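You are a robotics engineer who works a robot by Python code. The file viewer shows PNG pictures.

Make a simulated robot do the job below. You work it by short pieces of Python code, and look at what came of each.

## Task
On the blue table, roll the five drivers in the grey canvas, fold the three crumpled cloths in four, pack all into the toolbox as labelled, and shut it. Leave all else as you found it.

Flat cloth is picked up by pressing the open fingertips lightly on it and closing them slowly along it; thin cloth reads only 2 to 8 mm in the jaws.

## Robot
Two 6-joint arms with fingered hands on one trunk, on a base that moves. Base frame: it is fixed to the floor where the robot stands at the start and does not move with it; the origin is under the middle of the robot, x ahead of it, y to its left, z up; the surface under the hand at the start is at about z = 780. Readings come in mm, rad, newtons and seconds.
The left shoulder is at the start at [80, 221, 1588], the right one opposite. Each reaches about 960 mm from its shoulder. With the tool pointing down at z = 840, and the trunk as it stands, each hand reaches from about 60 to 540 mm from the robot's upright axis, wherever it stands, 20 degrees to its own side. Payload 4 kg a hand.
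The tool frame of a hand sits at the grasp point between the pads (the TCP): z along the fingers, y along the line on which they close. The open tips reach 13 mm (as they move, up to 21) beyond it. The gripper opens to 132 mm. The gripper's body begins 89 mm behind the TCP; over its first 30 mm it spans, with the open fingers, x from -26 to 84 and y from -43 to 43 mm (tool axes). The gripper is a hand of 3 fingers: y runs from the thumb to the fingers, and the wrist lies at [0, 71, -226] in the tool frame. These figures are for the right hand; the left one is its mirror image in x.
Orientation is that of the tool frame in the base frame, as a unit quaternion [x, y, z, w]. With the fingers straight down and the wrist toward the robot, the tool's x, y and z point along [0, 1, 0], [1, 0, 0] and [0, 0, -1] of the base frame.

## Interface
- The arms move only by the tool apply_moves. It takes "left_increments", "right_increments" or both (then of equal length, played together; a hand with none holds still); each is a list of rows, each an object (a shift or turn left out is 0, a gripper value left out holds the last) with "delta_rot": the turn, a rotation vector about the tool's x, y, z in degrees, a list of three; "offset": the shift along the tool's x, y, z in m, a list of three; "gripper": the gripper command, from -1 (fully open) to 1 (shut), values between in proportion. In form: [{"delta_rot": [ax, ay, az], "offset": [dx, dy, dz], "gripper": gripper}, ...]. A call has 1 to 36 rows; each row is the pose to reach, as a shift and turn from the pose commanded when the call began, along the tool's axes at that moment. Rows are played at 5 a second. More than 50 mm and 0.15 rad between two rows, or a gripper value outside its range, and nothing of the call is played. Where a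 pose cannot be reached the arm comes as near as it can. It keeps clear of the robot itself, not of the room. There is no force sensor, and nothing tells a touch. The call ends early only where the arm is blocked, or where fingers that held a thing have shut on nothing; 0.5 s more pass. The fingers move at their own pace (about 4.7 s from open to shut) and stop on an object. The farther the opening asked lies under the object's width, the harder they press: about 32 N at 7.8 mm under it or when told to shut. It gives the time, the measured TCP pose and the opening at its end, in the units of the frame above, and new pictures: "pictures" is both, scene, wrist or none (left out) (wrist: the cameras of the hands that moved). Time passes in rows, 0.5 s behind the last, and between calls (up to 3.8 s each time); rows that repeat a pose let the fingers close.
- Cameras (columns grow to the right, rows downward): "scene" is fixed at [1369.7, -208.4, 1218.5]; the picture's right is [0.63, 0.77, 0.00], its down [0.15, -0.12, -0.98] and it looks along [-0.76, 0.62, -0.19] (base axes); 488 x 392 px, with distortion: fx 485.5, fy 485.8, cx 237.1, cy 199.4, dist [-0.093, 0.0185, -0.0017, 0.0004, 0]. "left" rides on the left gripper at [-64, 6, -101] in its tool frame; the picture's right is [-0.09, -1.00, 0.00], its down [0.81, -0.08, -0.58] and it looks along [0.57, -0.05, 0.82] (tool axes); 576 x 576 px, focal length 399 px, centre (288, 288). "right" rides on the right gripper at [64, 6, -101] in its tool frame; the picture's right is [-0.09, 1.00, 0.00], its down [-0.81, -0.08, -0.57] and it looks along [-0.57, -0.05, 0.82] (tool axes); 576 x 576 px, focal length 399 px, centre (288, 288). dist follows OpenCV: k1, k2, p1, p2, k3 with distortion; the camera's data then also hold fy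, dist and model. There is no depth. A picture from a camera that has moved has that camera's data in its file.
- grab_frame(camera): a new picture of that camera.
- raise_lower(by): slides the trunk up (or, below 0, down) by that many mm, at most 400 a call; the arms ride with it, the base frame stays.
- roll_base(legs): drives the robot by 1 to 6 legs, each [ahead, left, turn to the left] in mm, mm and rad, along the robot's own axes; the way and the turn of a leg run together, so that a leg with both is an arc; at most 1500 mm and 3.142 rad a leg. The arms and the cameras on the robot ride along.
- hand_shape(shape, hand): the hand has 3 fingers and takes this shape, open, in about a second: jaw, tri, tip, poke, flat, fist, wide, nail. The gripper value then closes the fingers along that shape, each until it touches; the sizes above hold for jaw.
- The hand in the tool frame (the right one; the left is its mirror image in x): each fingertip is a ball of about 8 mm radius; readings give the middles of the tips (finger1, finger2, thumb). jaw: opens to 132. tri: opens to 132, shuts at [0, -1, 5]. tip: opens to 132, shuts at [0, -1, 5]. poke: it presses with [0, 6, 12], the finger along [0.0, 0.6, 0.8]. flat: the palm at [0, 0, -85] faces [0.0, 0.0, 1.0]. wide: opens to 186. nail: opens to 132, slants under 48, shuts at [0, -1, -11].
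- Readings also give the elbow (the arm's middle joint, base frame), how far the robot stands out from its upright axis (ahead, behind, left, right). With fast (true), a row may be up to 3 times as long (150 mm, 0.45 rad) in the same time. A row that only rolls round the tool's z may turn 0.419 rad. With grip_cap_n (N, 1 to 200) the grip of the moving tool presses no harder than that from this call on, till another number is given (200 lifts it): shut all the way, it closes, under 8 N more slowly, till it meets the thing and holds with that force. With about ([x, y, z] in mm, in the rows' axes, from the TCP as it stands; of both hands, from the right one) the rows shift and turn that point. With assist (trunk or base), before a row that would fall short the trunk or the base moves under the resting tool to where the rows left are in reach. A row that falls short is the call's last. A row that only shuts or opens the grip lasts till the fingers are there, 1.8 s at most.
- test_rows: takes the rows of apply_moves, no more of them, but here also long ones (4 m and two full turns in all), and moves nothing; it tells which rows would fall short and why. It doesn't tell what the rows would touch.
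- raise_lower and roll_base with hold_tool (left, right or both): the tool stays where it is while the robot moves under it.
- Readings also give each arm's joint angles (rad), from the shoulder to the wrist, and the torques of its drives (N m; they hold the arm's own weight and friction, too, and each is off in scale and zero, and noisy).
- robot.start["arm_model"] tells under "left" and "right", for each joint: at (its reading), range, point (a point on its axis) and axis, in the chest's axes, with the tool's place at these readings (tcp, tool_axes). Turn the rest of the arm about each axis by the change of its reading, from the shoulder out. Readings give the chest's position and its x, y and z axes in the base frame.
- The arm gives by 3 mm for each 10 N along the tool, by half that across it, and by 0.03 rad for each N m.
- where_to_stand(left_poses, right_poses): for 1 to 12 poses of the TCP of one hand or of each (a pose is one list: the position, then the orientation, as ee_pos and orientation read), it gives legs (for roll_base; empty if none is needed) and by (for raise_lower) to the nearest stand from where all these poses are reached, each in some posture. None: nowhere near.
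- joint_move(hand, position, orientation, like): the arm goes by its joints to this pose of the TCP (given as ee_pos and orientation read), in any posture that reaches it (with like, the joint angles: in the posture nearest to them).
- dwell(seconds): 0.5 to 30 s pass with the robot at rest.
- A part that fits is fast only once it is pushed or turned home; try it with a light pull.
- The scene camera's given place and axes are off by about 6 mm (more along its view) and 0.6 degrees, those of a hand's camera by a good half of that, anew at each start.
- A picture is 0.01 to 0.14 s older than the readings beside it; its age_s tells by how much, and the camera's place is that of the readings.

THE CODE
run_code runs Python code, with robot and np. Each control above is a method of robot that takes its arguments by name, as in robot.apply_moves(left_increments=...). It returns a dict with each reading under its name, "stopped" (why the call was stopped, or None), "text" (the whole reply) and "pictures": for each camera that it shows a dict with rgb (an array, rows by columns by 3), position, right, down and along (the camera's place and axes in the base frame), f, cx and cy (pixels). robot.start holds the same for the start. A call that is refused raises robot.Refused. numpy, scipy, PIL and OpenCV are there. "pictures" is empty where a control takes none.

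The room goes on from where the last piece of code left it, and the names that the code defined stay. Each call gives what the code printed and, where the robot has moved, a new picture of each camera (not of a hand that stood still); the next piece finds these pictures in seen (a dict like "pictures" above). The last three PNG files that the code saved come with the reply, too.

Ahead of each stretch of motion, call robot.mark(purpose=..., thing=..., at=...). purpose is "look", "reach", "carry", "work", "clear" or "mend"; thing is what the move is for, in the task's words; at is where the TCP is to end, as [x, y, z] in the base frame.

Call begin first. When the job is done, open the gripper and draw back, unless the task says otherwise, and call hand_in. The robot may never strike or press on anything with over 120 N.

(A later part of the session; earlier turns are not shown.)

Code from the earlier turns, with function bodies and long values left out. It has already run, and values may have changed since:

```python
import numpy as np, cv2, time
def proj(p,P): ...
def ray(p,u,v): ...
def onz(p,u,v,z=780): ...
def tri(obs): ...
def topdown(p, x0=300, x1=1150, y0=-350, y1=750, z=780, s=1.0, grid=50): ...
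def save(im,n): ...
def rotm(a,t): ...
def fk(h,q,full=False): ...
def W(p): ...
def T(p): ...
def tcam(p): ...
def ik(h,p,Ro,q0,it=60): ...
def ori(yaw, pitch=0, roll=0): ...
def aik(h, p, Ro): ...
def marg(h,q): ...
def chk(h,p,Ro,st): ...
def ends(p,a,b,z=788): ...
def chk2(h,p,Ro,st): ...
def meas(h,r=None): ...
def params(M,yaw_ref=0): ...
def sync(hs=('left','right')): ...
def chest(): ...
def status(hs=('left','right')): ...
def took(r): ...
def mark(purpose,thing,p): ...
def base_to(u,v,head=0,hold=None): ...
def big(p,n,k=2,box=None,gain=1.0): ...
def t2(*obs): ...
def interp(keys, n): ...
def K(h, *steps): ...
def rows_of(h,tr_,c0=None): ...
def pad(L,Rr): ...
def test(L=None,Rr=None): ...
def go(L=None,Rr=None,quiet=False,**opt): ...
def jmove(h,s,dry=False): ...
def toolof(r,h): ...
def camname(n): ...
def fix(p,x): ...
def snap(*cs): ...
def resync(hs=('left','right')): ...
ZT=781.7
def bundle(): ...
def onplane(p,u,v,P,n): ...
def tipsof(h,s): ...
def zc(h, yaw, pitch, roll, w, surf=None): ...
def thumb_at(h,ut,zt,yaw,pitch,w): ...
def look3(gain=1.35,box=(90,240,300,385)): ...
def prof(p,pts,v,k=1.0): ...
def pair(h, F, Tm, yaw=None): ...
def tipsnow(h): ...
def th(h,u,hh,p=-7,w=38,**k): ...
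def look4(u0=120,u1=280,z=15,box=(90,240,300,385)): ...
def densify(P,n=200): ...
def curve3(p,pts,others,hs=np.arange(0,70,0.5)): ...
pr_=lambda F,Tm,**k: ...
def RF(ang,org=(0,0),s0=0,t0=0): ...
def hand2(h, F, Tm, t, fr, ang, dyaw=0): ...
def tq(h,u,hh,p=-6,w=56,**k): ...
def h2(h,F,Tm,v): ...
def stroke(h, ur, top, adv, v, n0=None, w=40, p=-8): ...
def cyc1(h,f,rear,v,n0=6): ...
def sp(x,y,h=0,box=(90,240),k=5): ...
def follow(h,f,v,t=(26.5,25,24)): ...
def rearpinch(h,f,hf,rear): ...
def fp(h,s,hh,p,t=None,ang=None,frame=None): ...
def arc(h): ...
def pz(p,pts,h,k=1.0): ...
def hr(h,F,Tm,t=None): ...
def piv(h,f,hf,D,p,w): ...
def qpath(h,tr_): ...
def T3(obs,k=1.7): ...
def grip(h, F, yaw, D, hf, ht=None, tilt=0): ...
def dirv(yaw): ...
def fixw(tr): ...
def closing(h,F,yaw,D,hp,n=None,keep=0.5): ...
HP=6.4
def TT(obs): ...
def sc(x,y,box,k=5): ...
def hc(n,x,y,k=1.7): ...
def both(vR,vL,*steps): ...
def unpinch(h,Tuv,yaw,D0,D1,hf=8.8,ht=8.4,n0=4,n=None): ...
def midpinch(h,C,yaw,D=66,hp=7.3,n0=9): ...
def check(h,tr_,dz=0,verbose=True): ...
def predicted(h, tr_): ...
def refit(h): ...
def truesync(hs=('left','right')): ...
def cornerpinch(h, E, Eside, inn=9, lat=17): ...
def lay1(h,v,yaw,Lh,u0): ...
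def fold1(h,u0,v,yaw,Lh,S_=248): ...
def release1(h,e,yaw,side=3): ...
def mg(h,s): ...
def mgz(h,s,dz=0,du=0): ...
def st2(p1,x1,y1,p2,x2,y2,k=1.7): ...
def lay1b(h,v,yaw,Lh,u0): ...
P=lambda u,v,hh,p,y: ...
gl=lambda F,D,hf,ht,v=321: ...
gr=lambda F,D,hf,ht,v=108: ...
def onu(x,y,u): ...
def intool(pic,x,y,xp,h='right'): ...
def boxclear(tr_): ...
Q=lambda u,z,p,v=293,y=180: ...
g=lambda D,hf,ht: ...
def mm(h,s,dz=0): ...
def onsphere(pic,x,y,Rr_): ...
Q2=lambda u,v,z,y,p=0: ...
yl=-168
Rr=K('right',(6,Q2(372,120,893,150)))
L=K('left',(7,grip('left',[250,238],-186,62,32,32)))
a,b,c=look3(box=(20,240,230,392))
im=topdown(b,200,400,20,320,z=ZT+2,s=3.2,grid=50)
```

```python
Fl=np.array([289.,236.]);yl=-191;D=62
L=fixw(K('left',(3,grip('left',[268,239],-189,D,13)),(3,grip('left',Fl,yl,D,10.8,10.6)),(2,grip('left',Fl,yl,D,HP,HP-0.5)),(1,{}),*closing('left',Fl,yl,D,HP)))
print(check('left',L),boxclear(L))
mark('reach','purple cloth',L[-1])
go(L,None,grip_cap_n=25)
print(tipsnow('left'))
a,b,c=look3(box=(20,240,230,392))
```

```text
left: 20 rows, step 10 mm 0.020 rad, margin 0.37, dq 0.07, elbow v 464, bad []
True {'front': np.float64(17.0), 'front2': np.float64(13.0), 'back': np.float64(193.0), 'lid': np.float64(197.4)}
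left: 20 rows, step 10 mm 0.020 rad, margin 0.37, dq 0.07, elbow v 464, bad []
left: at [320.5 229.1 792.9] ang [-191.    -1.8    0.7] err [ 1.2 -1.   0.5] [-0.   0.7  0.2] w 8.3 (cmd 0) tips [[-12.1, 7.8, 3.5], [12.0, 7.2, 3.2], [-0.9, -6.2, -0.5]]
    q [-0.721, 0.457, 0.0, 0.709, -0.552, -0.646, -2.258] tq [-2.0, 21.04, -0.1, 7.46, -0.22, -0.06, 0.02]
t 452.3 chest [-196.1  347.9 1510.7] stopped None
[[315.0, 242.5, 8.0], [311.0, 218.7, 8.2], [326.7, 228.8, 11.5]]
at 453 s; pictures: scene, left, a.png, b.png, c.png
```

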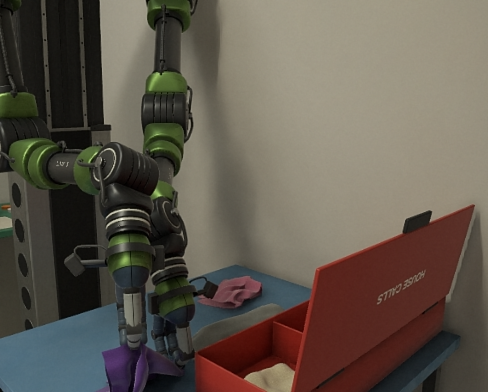

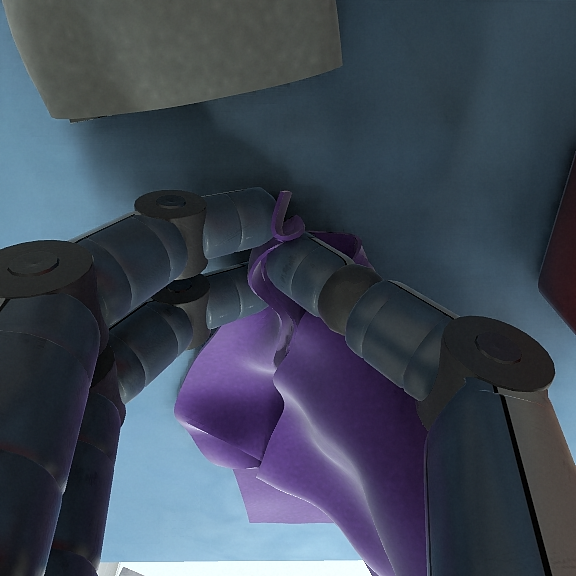

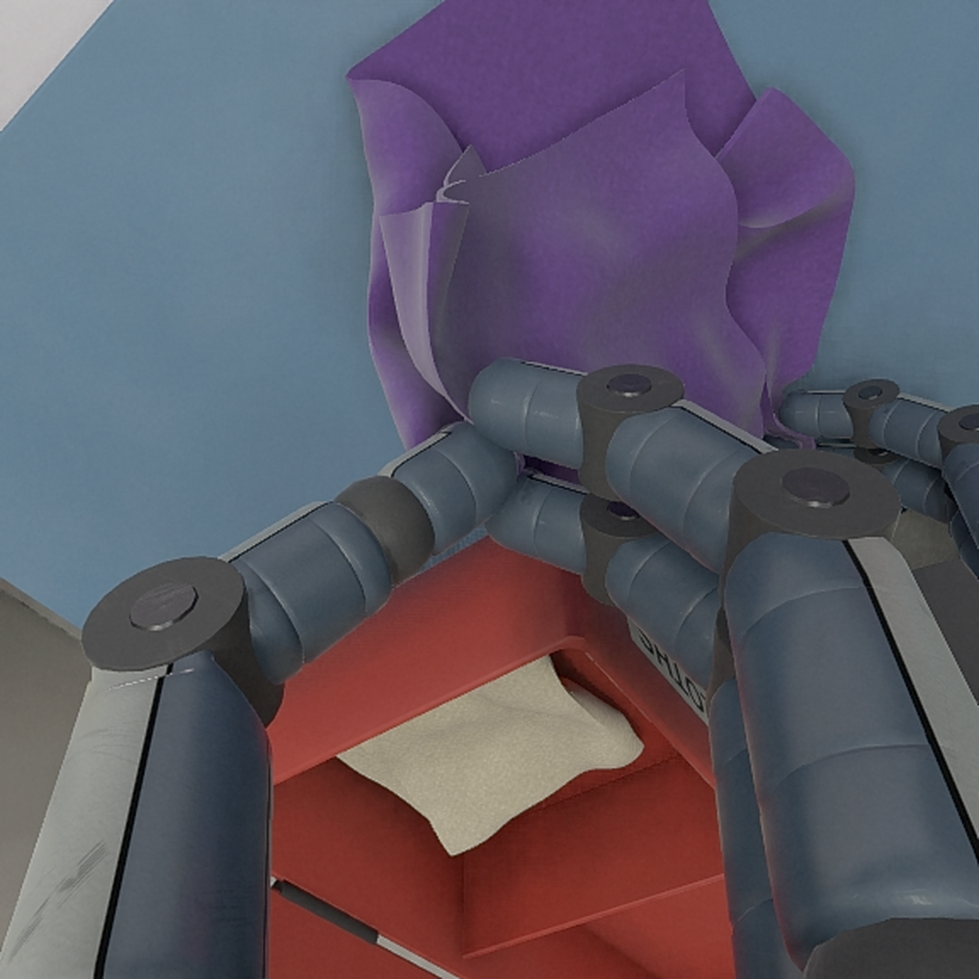

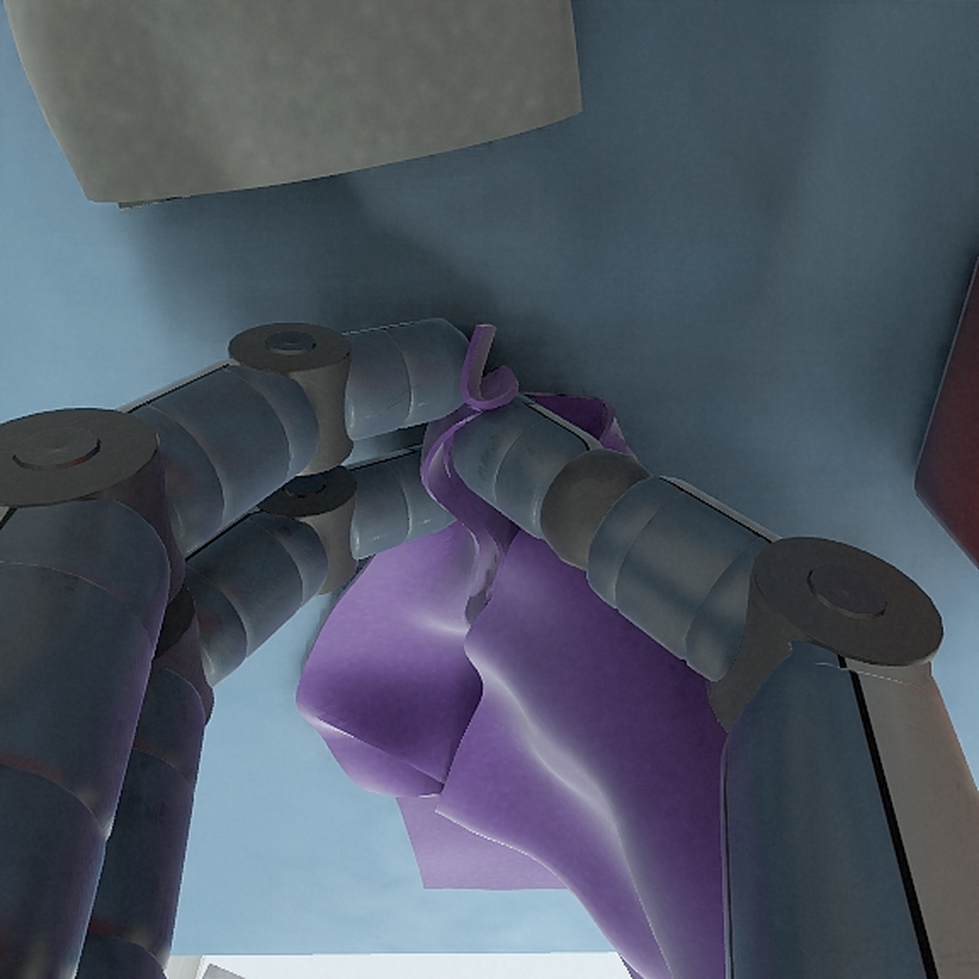

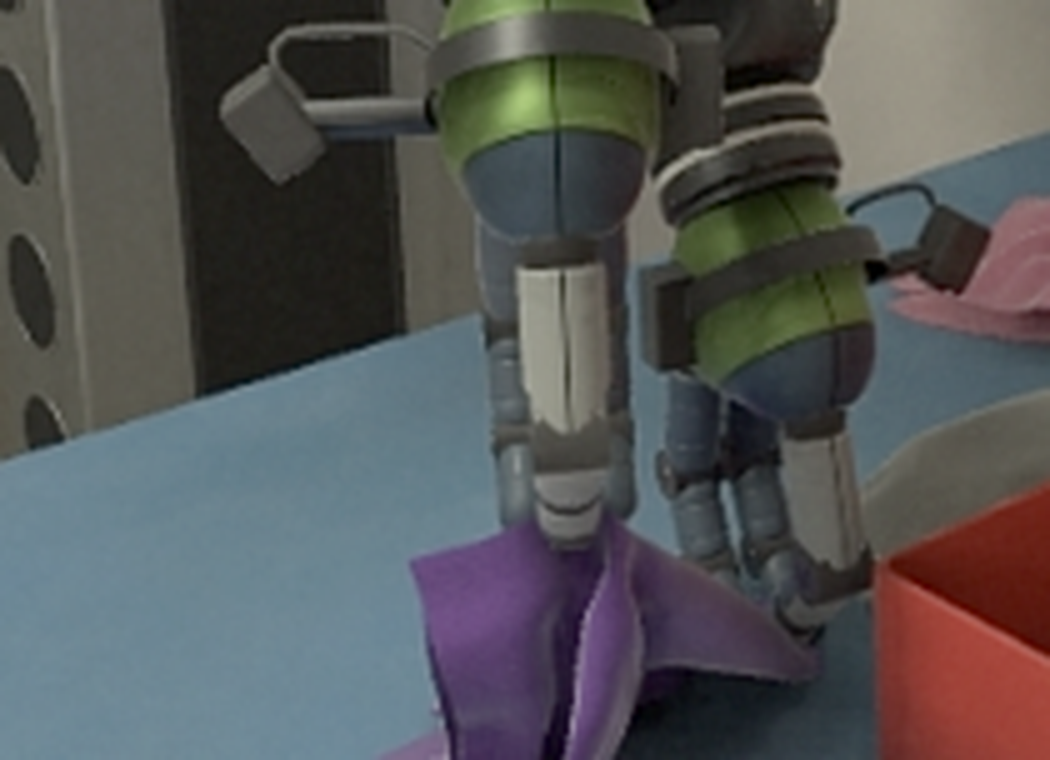

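```python
import inspect
a,b,c=look3(box=(60,200,320,392))
status(['left','right']); print(tipsnow('left') if True else '')
```

```text
left: at [320.5 229.1 792.9] ang [-191.    -1.8    0.7] err [ 1.2 -1.   0.5] [-0.   0.7  0.2] w 8.3 (cmd 0) tips [[-12.1, 7.8, 3.5], [12.0, 7.2, 3.2], [-0.9, -6.2, -0.5]]
    q [-0.721, 0.457, 0.0, 0.709, -0.552, -0.646, -2.258] tq [-2.0, 21.04, -0.1, 7.46, -0.22, -0.06, 0.02]
right: at [371.9 120.2 893.9] ang [149.7   0.1  -0.5] err [-0.1  0.2  0.9] [-0.3  0.1 -0.5] w 5.6 (cmd 0) tips [[12.2, 5.6, 2.5], [-11.5, 4.5, 3.6], [-0.4, -3.4, 0.7]]
    q [-0.068, 0.126, 0.0, 1.487, -0.438, -1.047, -2.435] tq [0.35, 9.82, -0.71, 6.36, -0.14, 0.12, -0.12]
t 452.3 chest [-196.1  347.9 1510.7] stopped None
[[315.0, 242.5, 8.0], [311.0, 218.7, 8.2], [326.7, 228.8, 11.5]]
at 453 s; pictures: a.png, b.png, c.png
```

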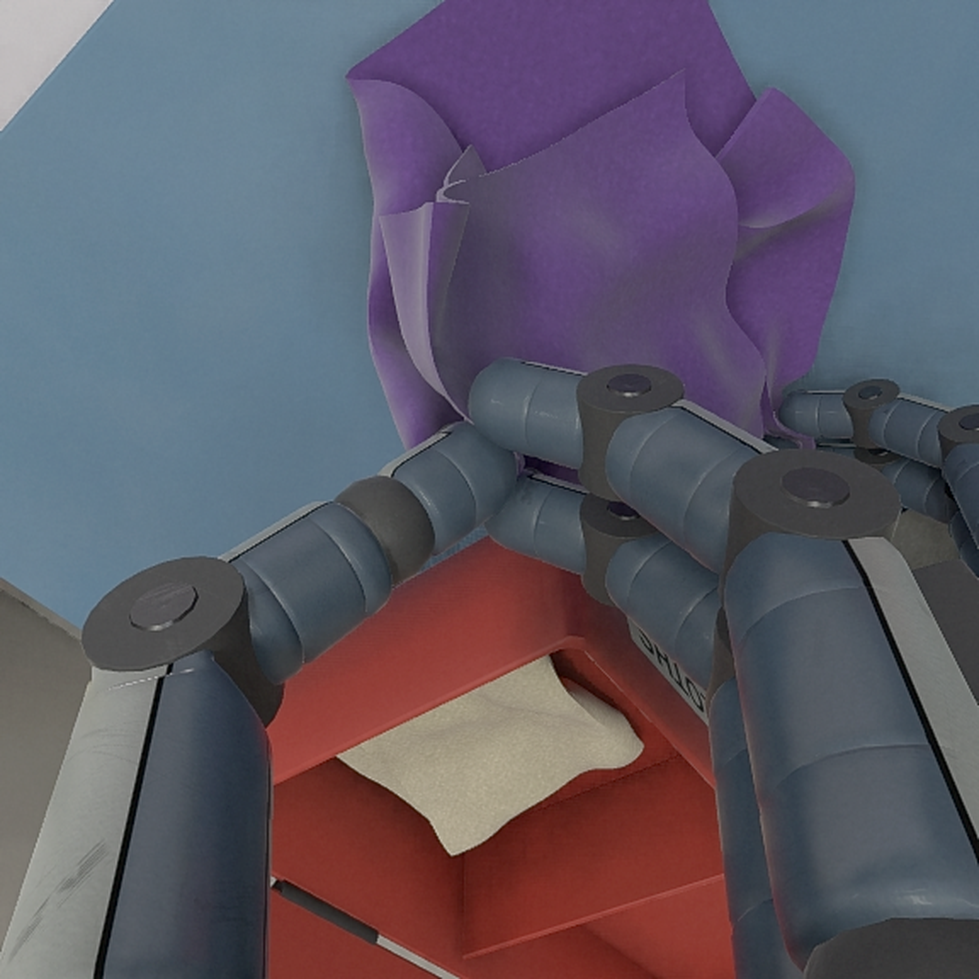

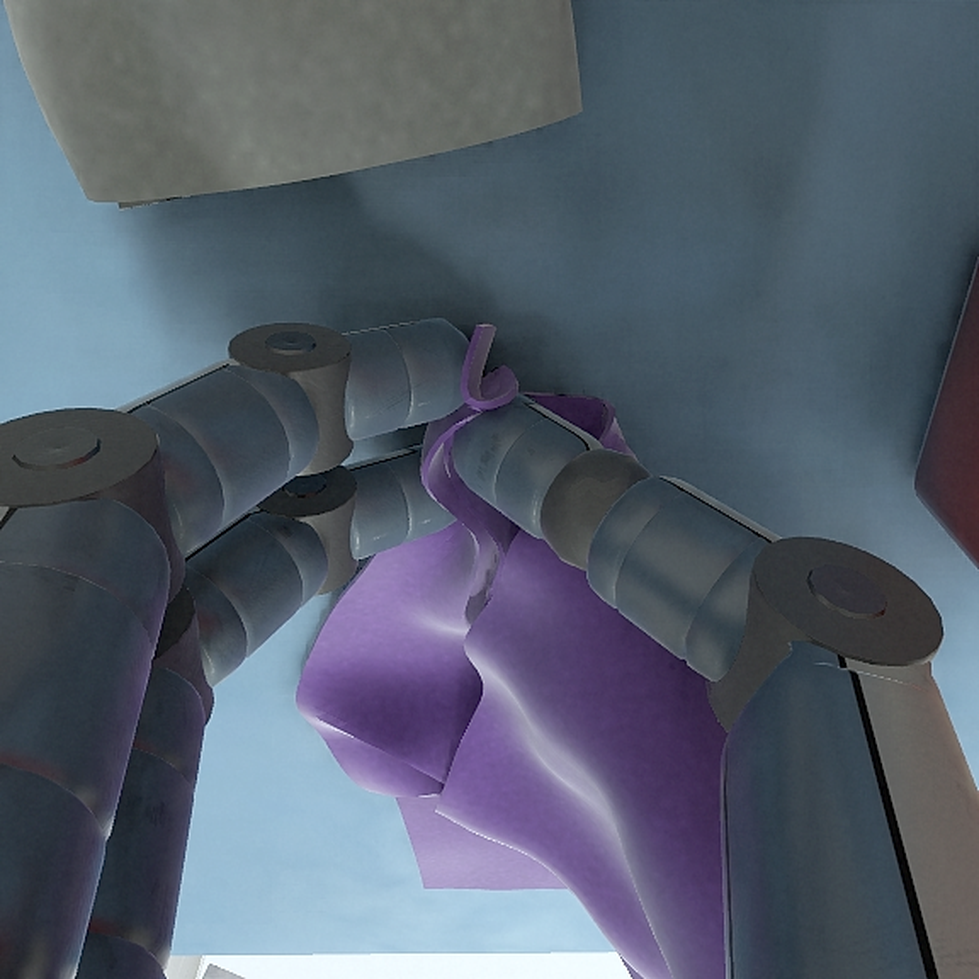

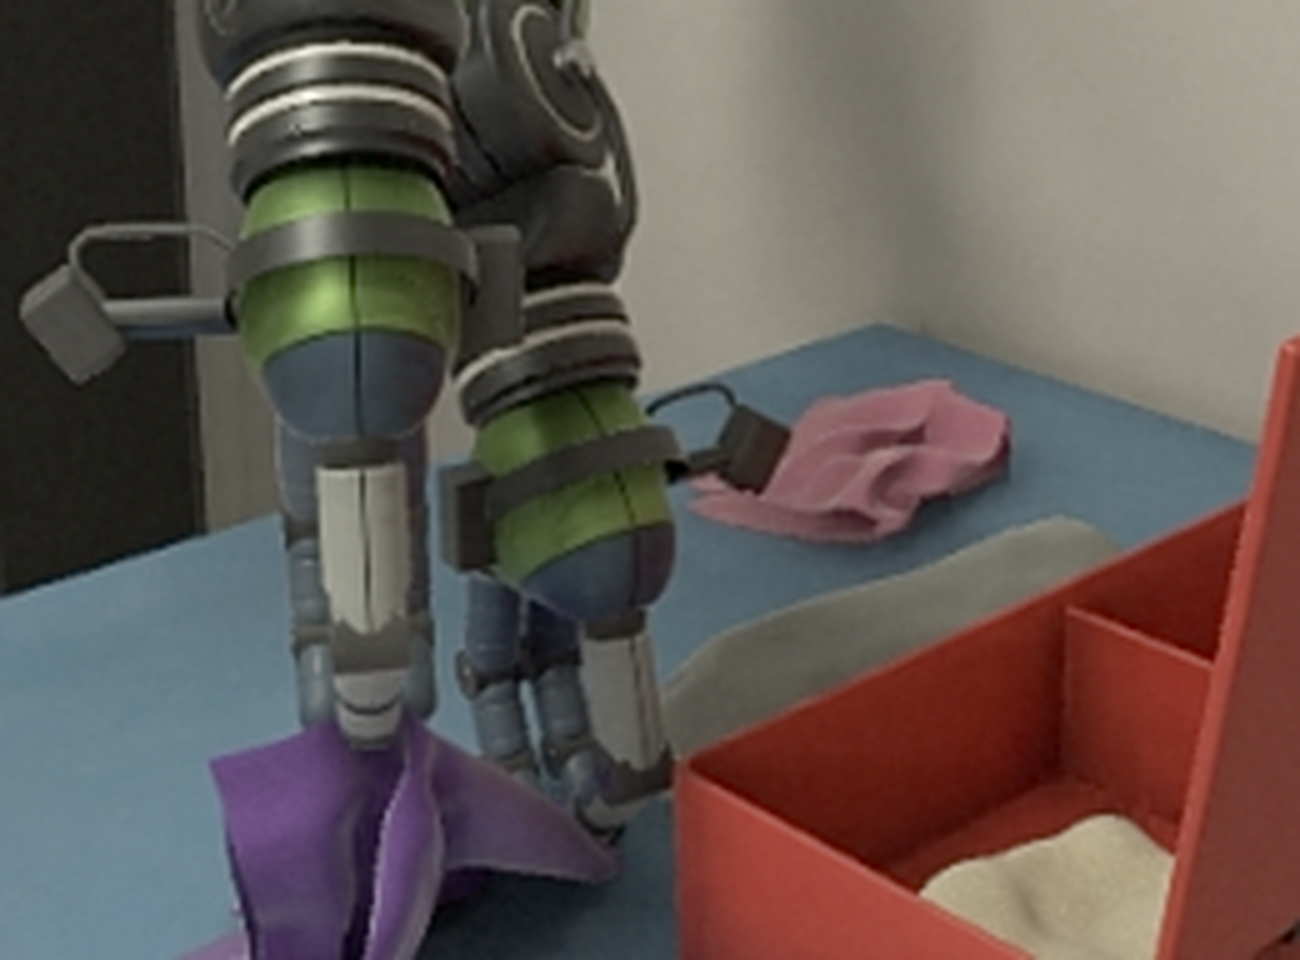

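```python
L=K('left',(2,dict(du=-8,dv=2,dz=22)),(3,dict(p=[262,250,ZT+62],yaw=-186,pitch=0,roll=0)))
mark('mend','purple cloth',L[-1][:3])
r=go(L,None,grip_cap_n=25)
a,b,c=look3(box=(60,200,320,392))
```

```text
left: 5 rows, step 25 mm 0.045 rad, margin 0.47, dq 0.15, elbow v 493, bad []
left: at [262.3 249.3 843.1] ang [-186.1    1.1    0.3] err [ 0.3 -0.7 -0.6] [-0.1  1.1  0.3] w 8.2 (cmd 0) tips [[-12.1, 7.8, 3.5], [12.0, 7.2, 3.2], [-0.6, -5.6, 1.1]]
    q [-0.799, 0.176, 0.0, 1.271, -0.553, -0.935, -2.234] tq [-2.76, 17.48, 0.55, 8.54, -0.22, -0.07, -0.06]
t 454.3 chest [-196.4  348.3 1510.7] stopped None
at 454 s; pictures: scene, left, a.png, b.png, c.png
```

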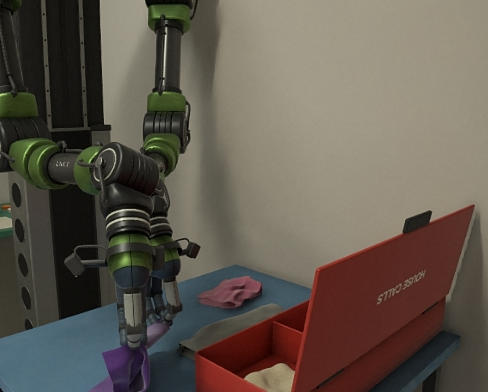

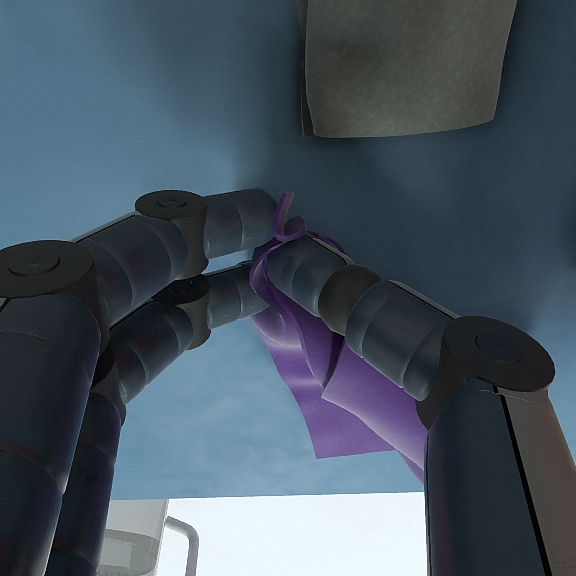

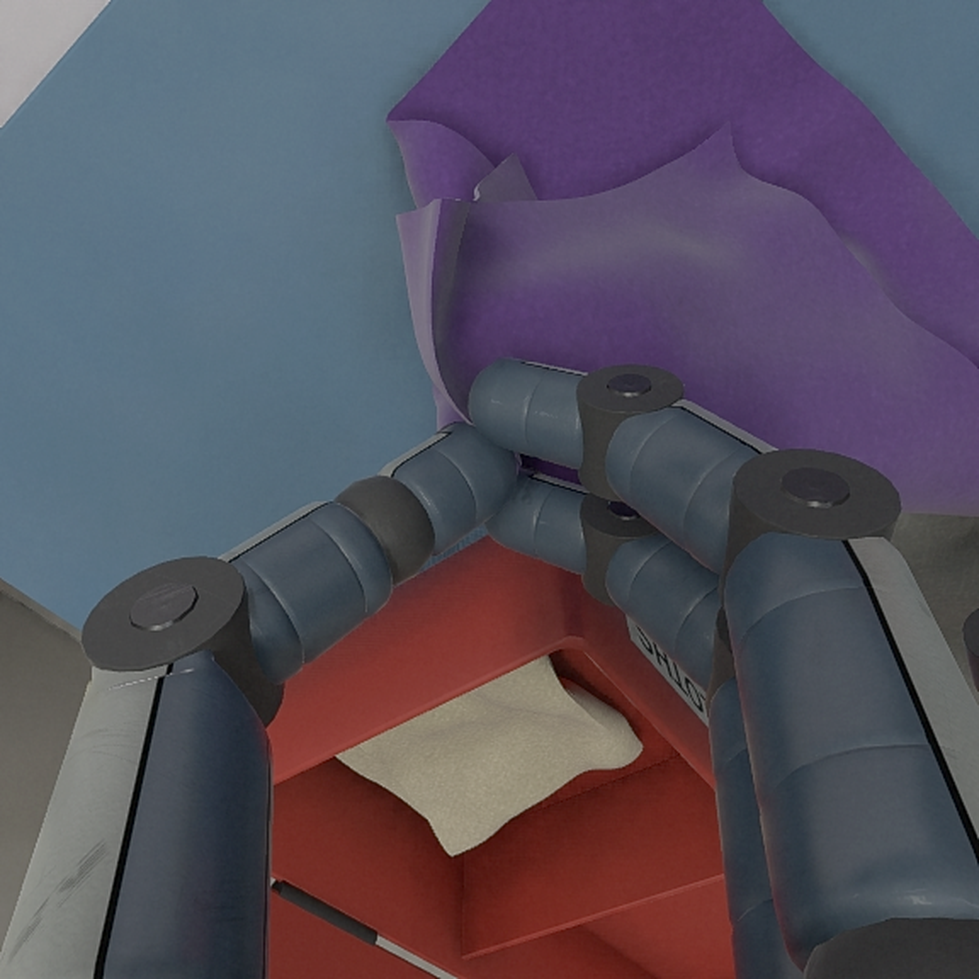

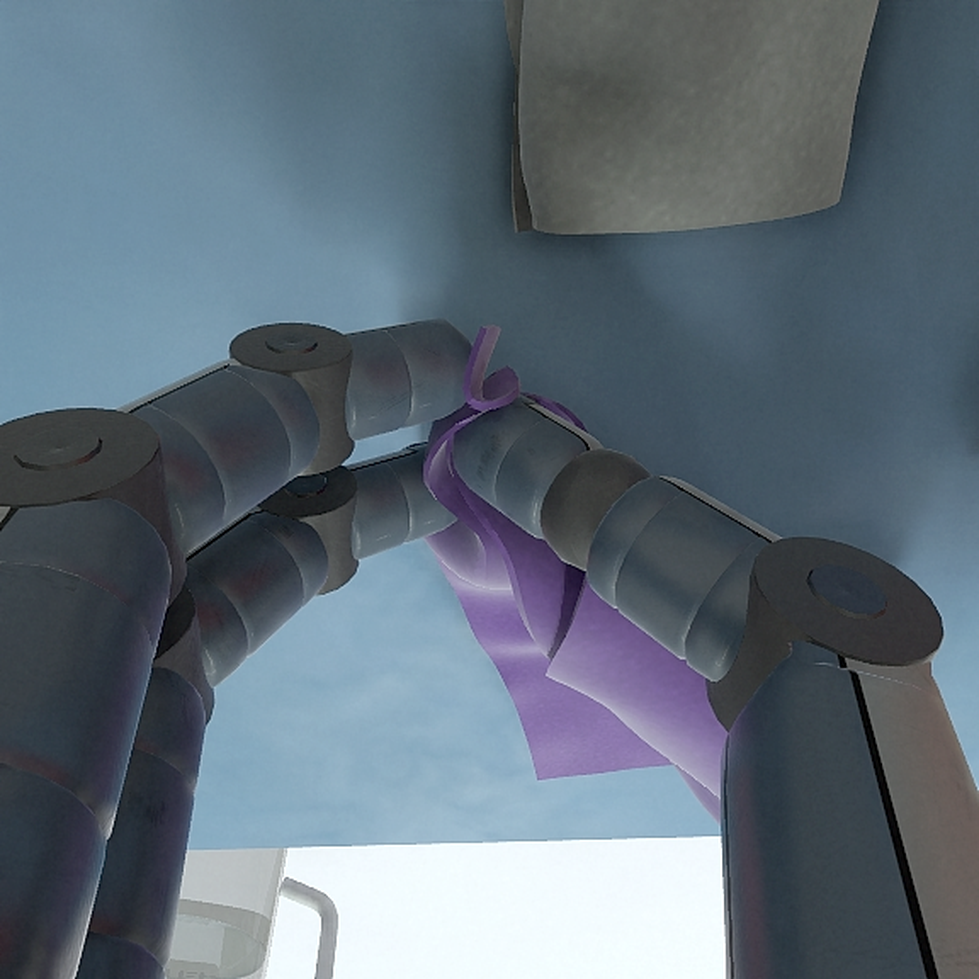

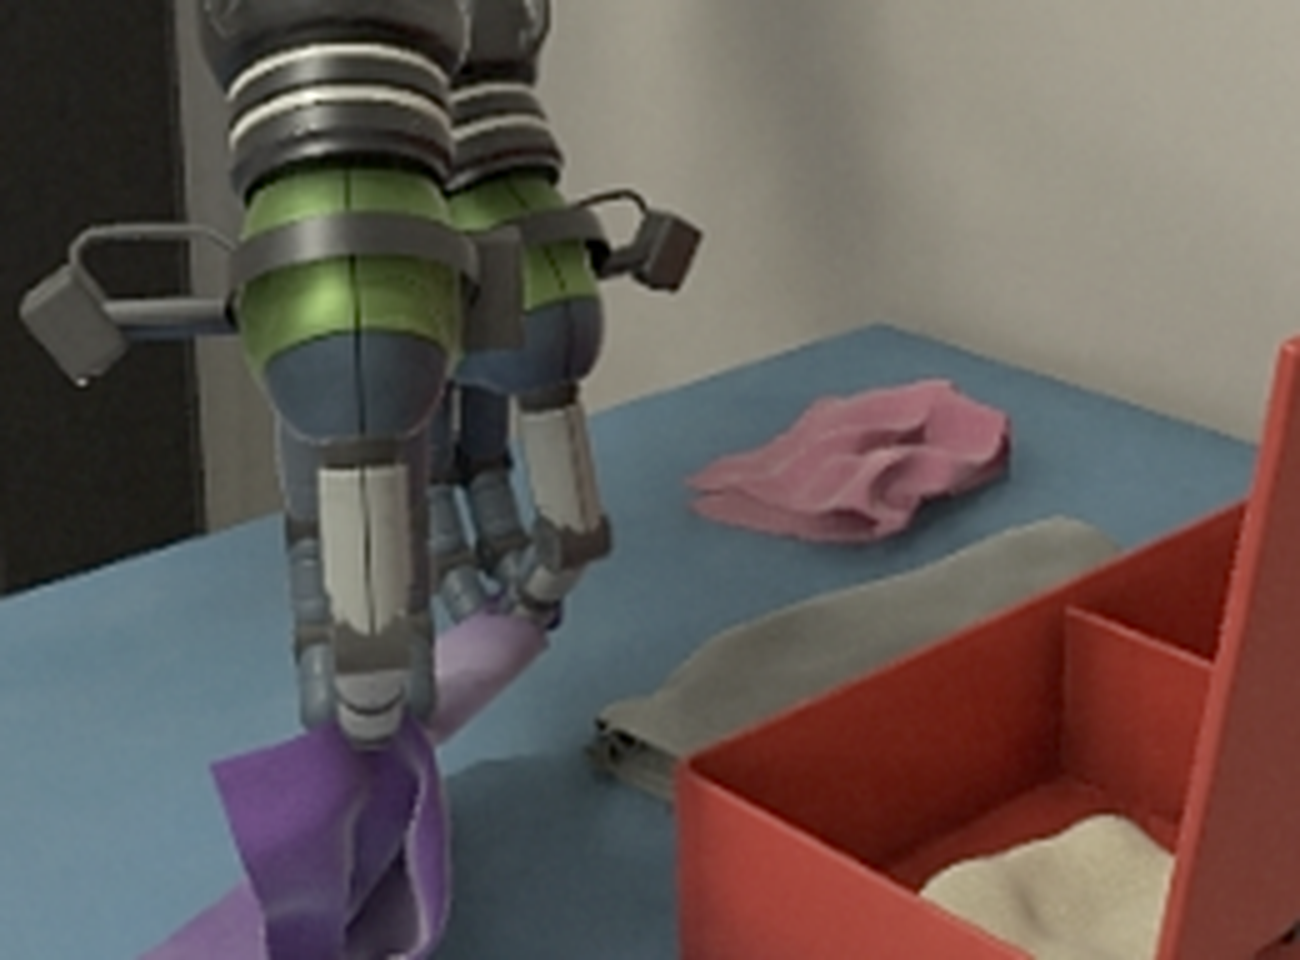

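```python
print('near-right corner, side edge, near edge',pz(b,[(538,780),(672,765),(520,708),(490,650)],1.5,1.7))
print('right cam',pz(a,[(388,120),(490,2),(765,2),(870,112),(975,232)],1.5,1.7))
print('far-left corner',TT([hc('right',728,122),hc('left',549,678)]))
print('far-right corner',TT([hc('right',397,215),sc(211,762,(60,200))]))
im=topdown(b,150,480,0,330,ZT+1.5,2.5);save(im,'a.png')
im=topdown(a,150,480,0,330,ZT+1.5,2.5);save(im,'b.png')
```

```text
near-right corner, side edge, near edge [[283.0, 57.0], [336.0, 65.0], [276.0, 103.0], [265.0, 134.0]]
right cam [[370.0, 67.0], [332.0, 62.0], [274.0, 103.0], [260.0, 143.0], [245.0, 194.0]]
far-left corner ([289.4, 121.7, 2.7], [10.8, 7.3])
far-right corner ([360.0, 76.7, 104.9], [0.6, 0.1])
at 454 s; pictures: a.png, b.png
```

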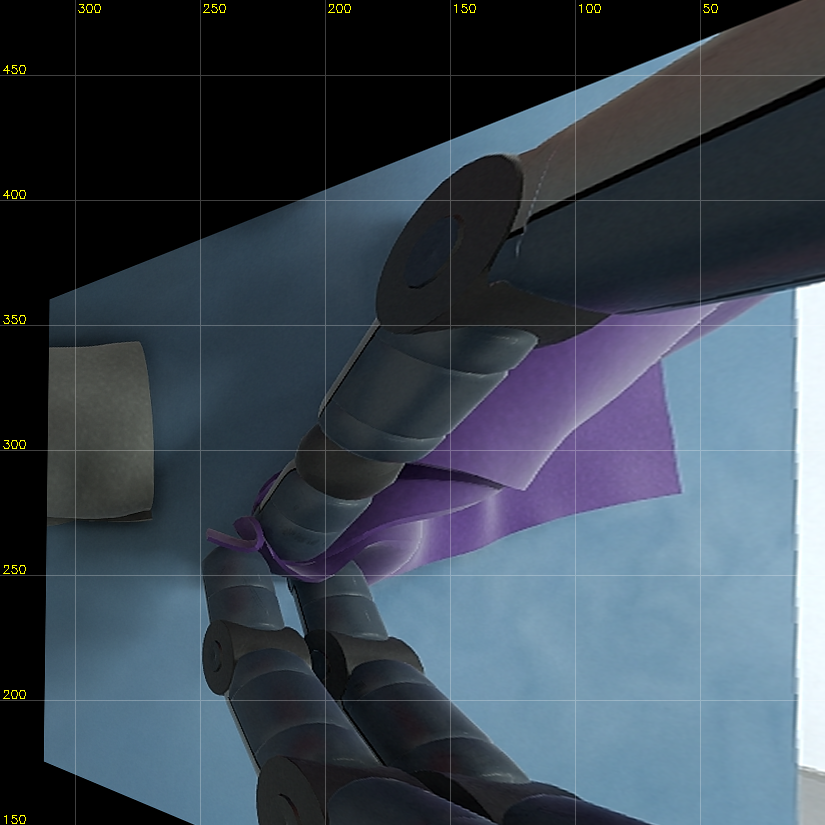

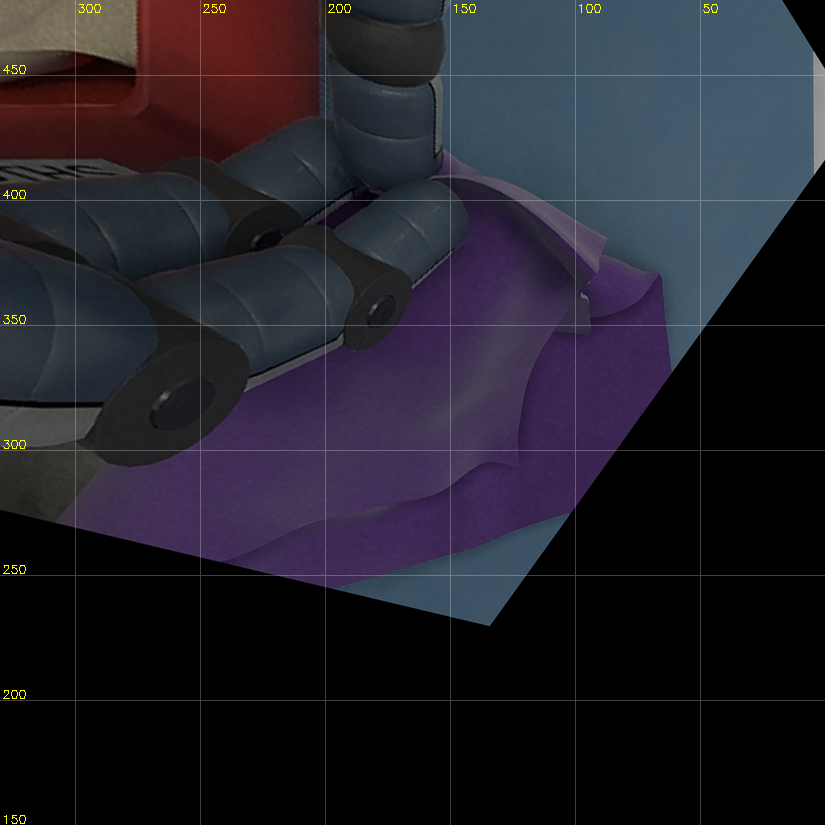

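```python
for u,v in((320,80),(320,130),(320,180)):
    for y in (160,165,170,175,180,185,190):
        print(u,v,y,np.round(mgz('right',[u,v,793,y,0,0],0),2) if mgz('right',[u,v,793,y,0,0],0) is not None else None)
```

```text
320 80 160 [1.8 1.2 1.  2.6 1.3 0.3]
320 80 165 [1.8 1.2 1.  2.7 1.4 0.2]
320 80 170 [ 1.8  1.2  1.   2.8  1.4 -0. ]
320 80 175 [ 1.8  1.2  1.   2.8  1.4 -0.1]
320 80 180 [1.7 1.2 1.  2.7 1.4 0.1]
320 80 185 [1.7 1.2 1.  2.6 1.4 0.2]
320 80 190 [1.7 1.2 1.  2.5 1.3 0.4]
320 130 160 [1.8 1.2 1.  2.5 1.3 0.5]
320 130 165 [1.8 1.2 1.  2.5 1.3 0.4]
320 130 170 [1.8 1.2 1.  2.6 1.4 0.2]
320 130 175 [1.8 1.2 1.  2.7 1.4 0. ]
320 130 180 [ 1.9  1.2  1.   2.9  1.4 -0.1]
320 130 185 [1.9 1.2 1.  2.8 1.4 0. ]
320 130 190 [1.8 1.2 1.  2.6 1.4 0.2]
320 180 160 [1.7 1.2 1.  2.4 1.2 0.7]
320 180 165 [1.7 1.2 1.  2.4 1.3 0.6]
320 180 170 [1.7 1.2 1.  2.5 1.3 0.4]
320 180 175 [1.7 1.2 1.  2.6 1.4 0.3]
320 180 180 [1.7 1.2 1.  2.7 1.4 0.1]
320 180 185 [ 1.7  1.2  1.   2.8  1.4 -0.1]
320 180 190 [ 1.8  1.2  1.   2.8  1.4 -0. ]
at 454 s; pictures: none, as the robot has not moved
```

```python
F=np.array([295.,89.]);yw=165
Rr=K('right',(3,dict(p=[425,112,ZT+88],pitch=8)),(3,dict(p=[466,106,ZT+34],pitch=16)),(3,dict(w=22,du=2,dz=-2)),(2,dict(w=30,dz=34,du=-8,pitch=12)),(5,grip('right',F+[22,0],yw,62,62)))
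print(np.round(Rr,0))
check('right',Rr);test(None,Rr)
```

```text
[[386. 118. 888. 150.   2.   0.   0.]
 [406. 115. 880. 150.   5.   0.   0.]
 [425. 112. 870. 150.   8.   0.   0.]
 [442. 109. 851. 150.  11.   0.   0.]
 [458. 107. 828. 150.  15.   0.   0.]
 [466. 106. 816. 150.  16.   0.   0.]
 [467. 106. 815. 150.  16.   0.   7.]
 [468. 106. 814. 150.  16.   0.  15.]
 [468. 106. 814. 150.  16.   0.  22.]
 [466. 106. 831. 150.  15.   0.  26.]
 [460. 106. 848. 150.  12.   0.  30.]
 [445. 104. 848. 151.   9.   0.  33.]
 [419.  98. 848. 155.   6.   0.  36.]
 [388.  91. 848. 159.   3.   0.  39.]
 [362.  85. 848. 163.   1.   0.  43.]
 [347.  81. 848. 165.  -1.   0.  46.]]
right: 16 rows, step 31 mm 0.091 rad, margin 0.12, dq 0.19, elbow v 132, bad []
right: 16 rows, step 31 mm 0.091 rad, margin 0.12, dq 0.19, elbow v 132, bad []
every row is in reach
right fingertips at the last pose, as now bent (base frame): [[768.0, 15.0, 846.0], [772.0, 38.0, 846.0], [779.0, 25.0, 848.0]]
at 454 s; pictures: scene
```

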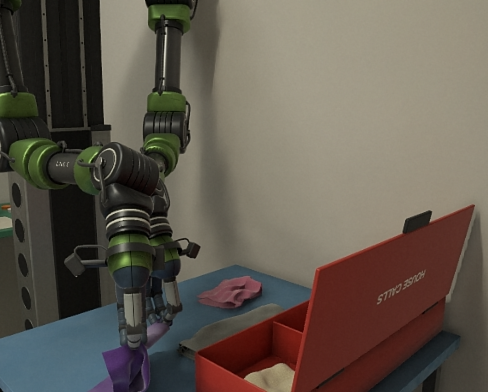

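```python
mark('mend','purple cloth',Rr[10][:3])
r=go(None,Rr[:11])
a,b,c=look3(box=(60,200,320,392))
```

```text
right: 11 rows, step 28 mm 0.057 rad, margin 0.56, dq 0.18, elbow v 132, bad []
right: at [460.3 106.2 848.1] ang [150.1  12.3   0.1] err [0.3 0.2 0.4] [0.1 0.3 0.1] w 29.6 (cmd 30) tips [[12.2, 23.3, 5.0], [-11.9, 23.1, 5.2], [-0.2, -23.5, 4.1]]
    q [-0.028, 0.284, 0.0, 1.087, -0.618, -0.628, -2.183] tq [0.28, 10.91, -0.45, 7.07, 0.01, 0.18, 0.01]
t 457.4 chest [-196.3  348.2 1510.6] stopped None
at 457 s; pictures: scene, right, a.png, b.png, c.png
```

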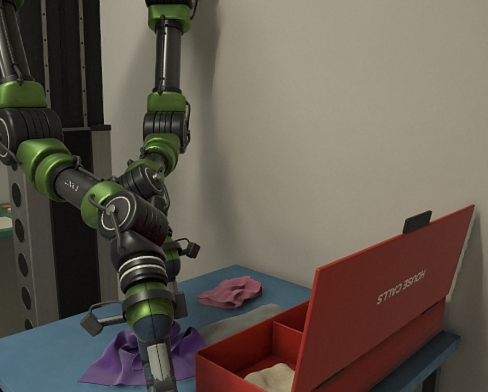

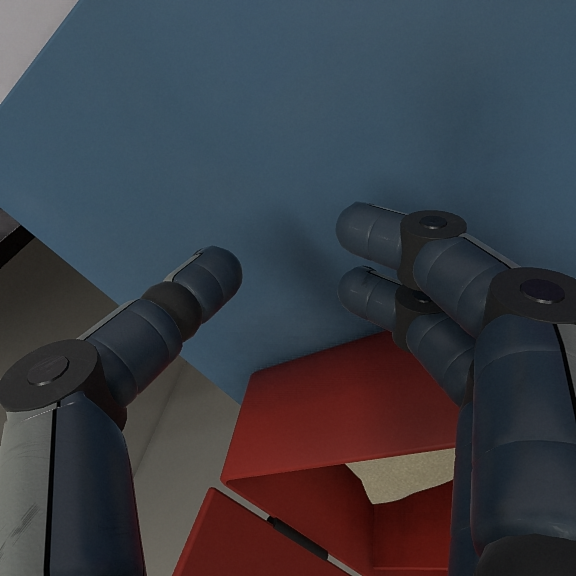

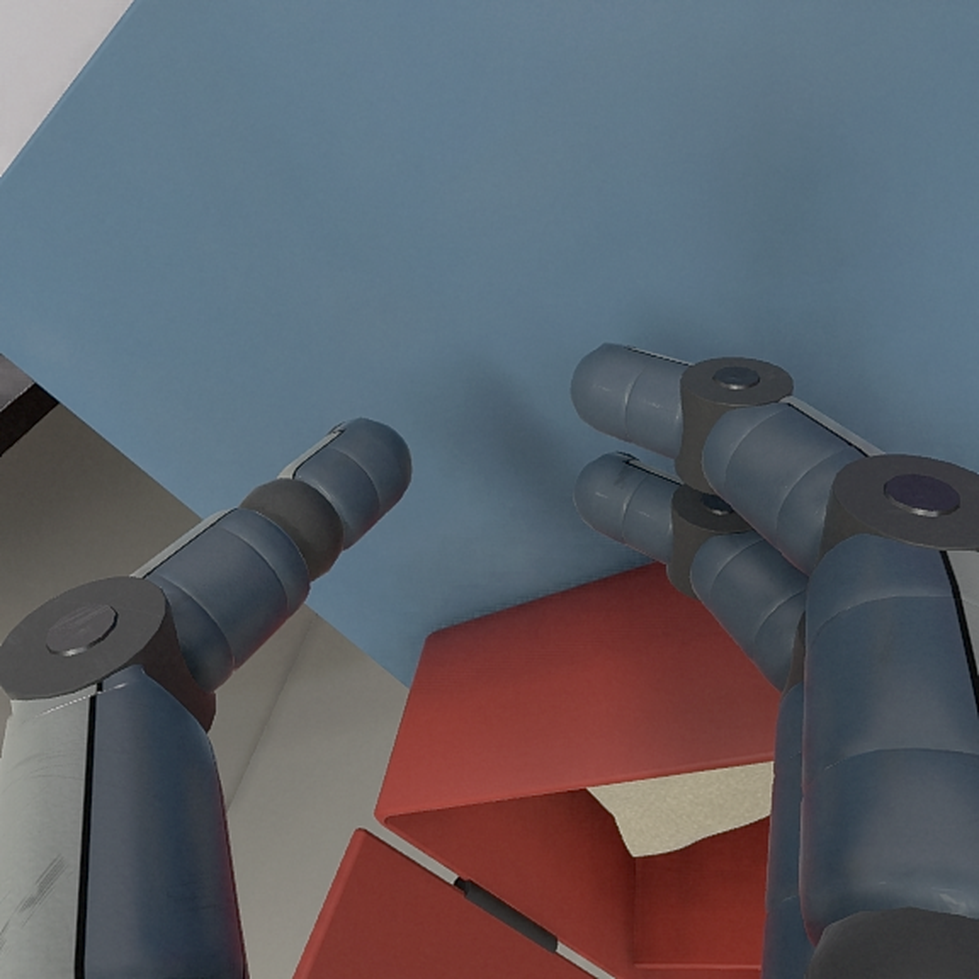

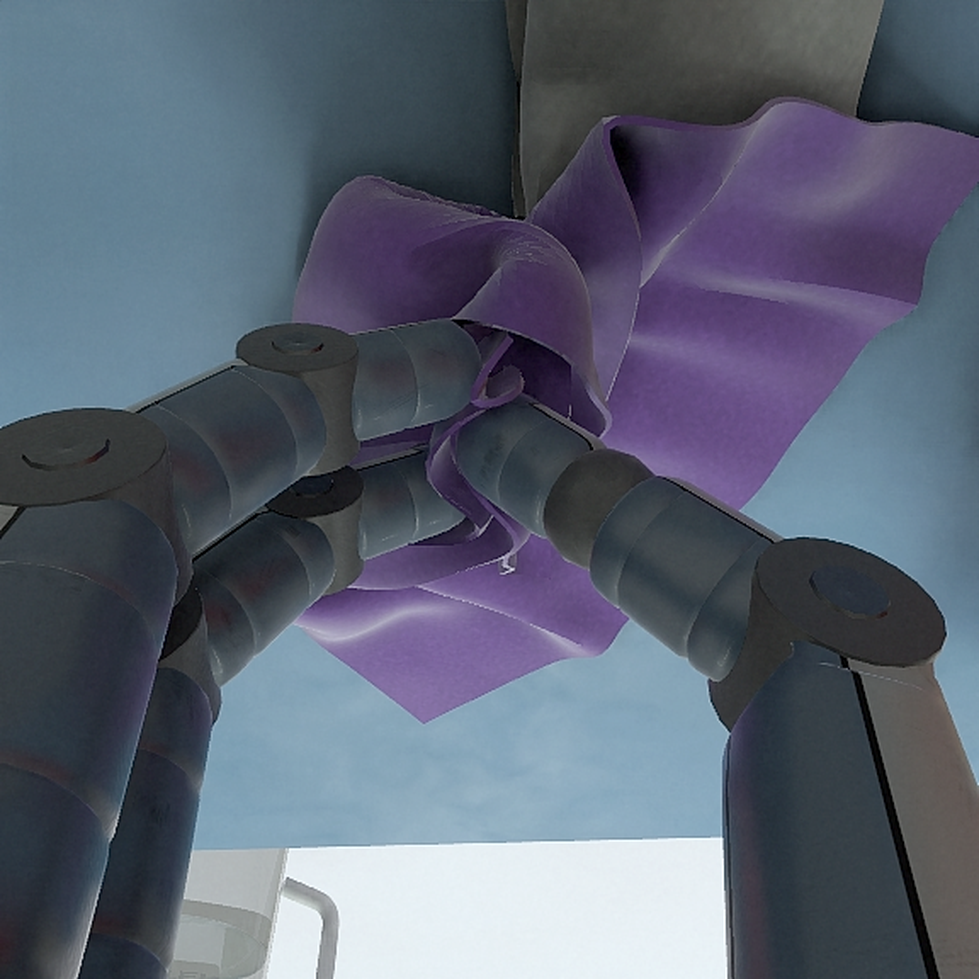

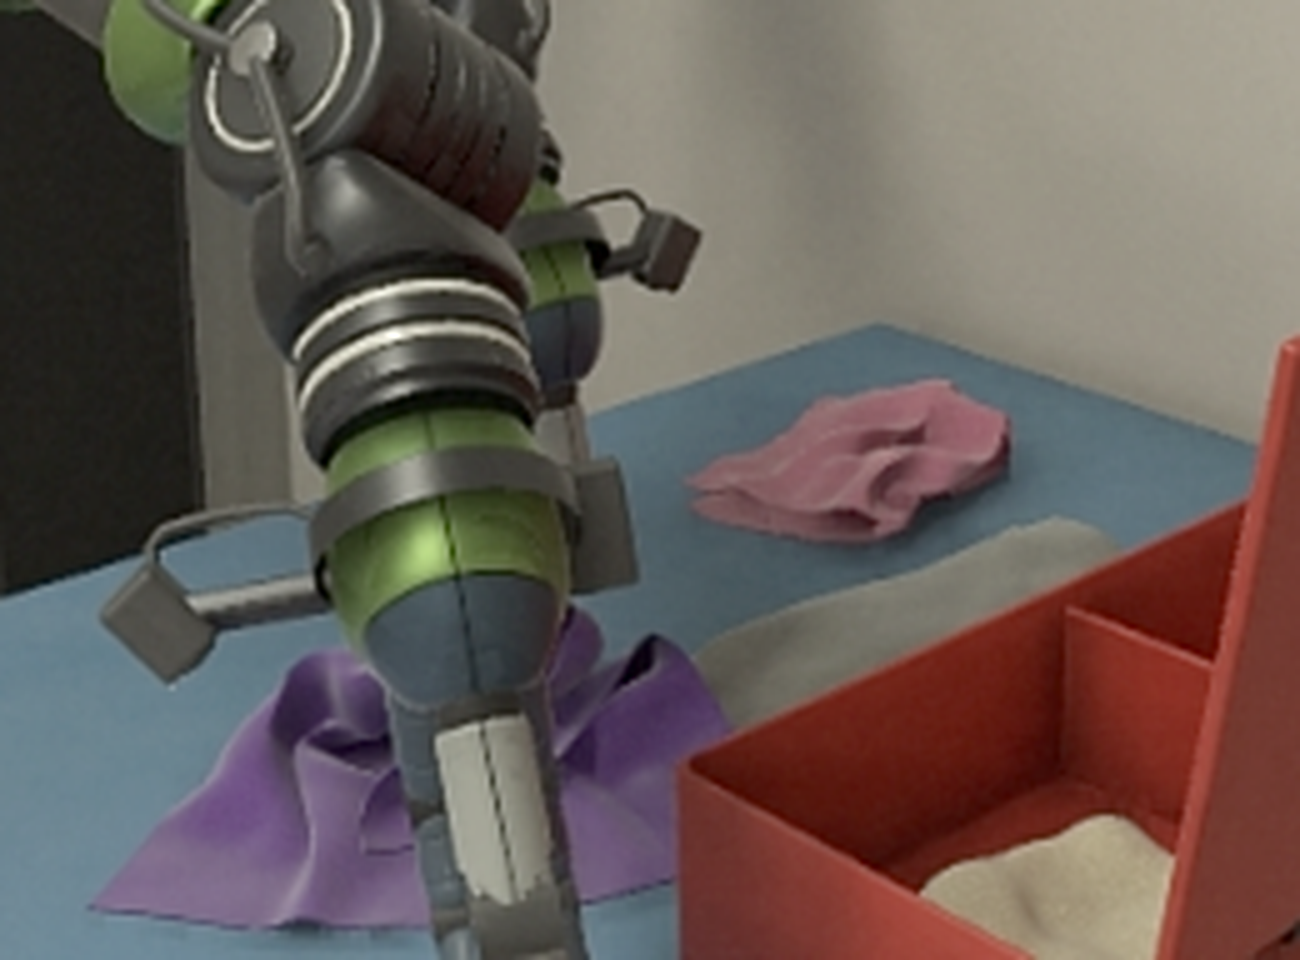

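```python
im=topdown(b,120,450,30,380,ZT+2,2.6);save(im,'a.png')
big(b,'b.png',3.4,(130,60,430,360),gain=1.7)
big(c,'c.png',8,(70,300,230,392),gain=1.6)
print(pz(b,[(423,722),(295,625),(605,653),(752,502),(918,303),(979,140),(780,98)],2,1.7))
print(sp(88,908,1,(60,200)))
status(['left'])
```

```text
[[239.0, 97.0], [201.0, 148.0], [304.0, 131.0], [341.0, 193.0], [369.0, 251.0], [369.0, 286.0], [326.0, 295.0]]
[243.0, 92.0, 1.0]
left: at [262.  249.3 842.9] ang [-186.1    1.1    0.3] err [ 0.  -0.7 -0.8] [-0.1  1.1  0.3] w 7.1 (cmd 0) tips [[-12.6, 7.6, 2.5], [12.0, 5.4, 3.2], [-0.3, -6.6, 1.3]]
    q [-0.799, 0.176, 0.0, 1.271, -0.553, -0.937, -2.236] tq [-2.59, 18.85, 0.23, 9.22, -0.37, 0.33, 0.0]
t 457.4 chest [-196.3  348.2 1510.6] stopped None
at 457 s; pictures: a.png, b.png, c.png
```

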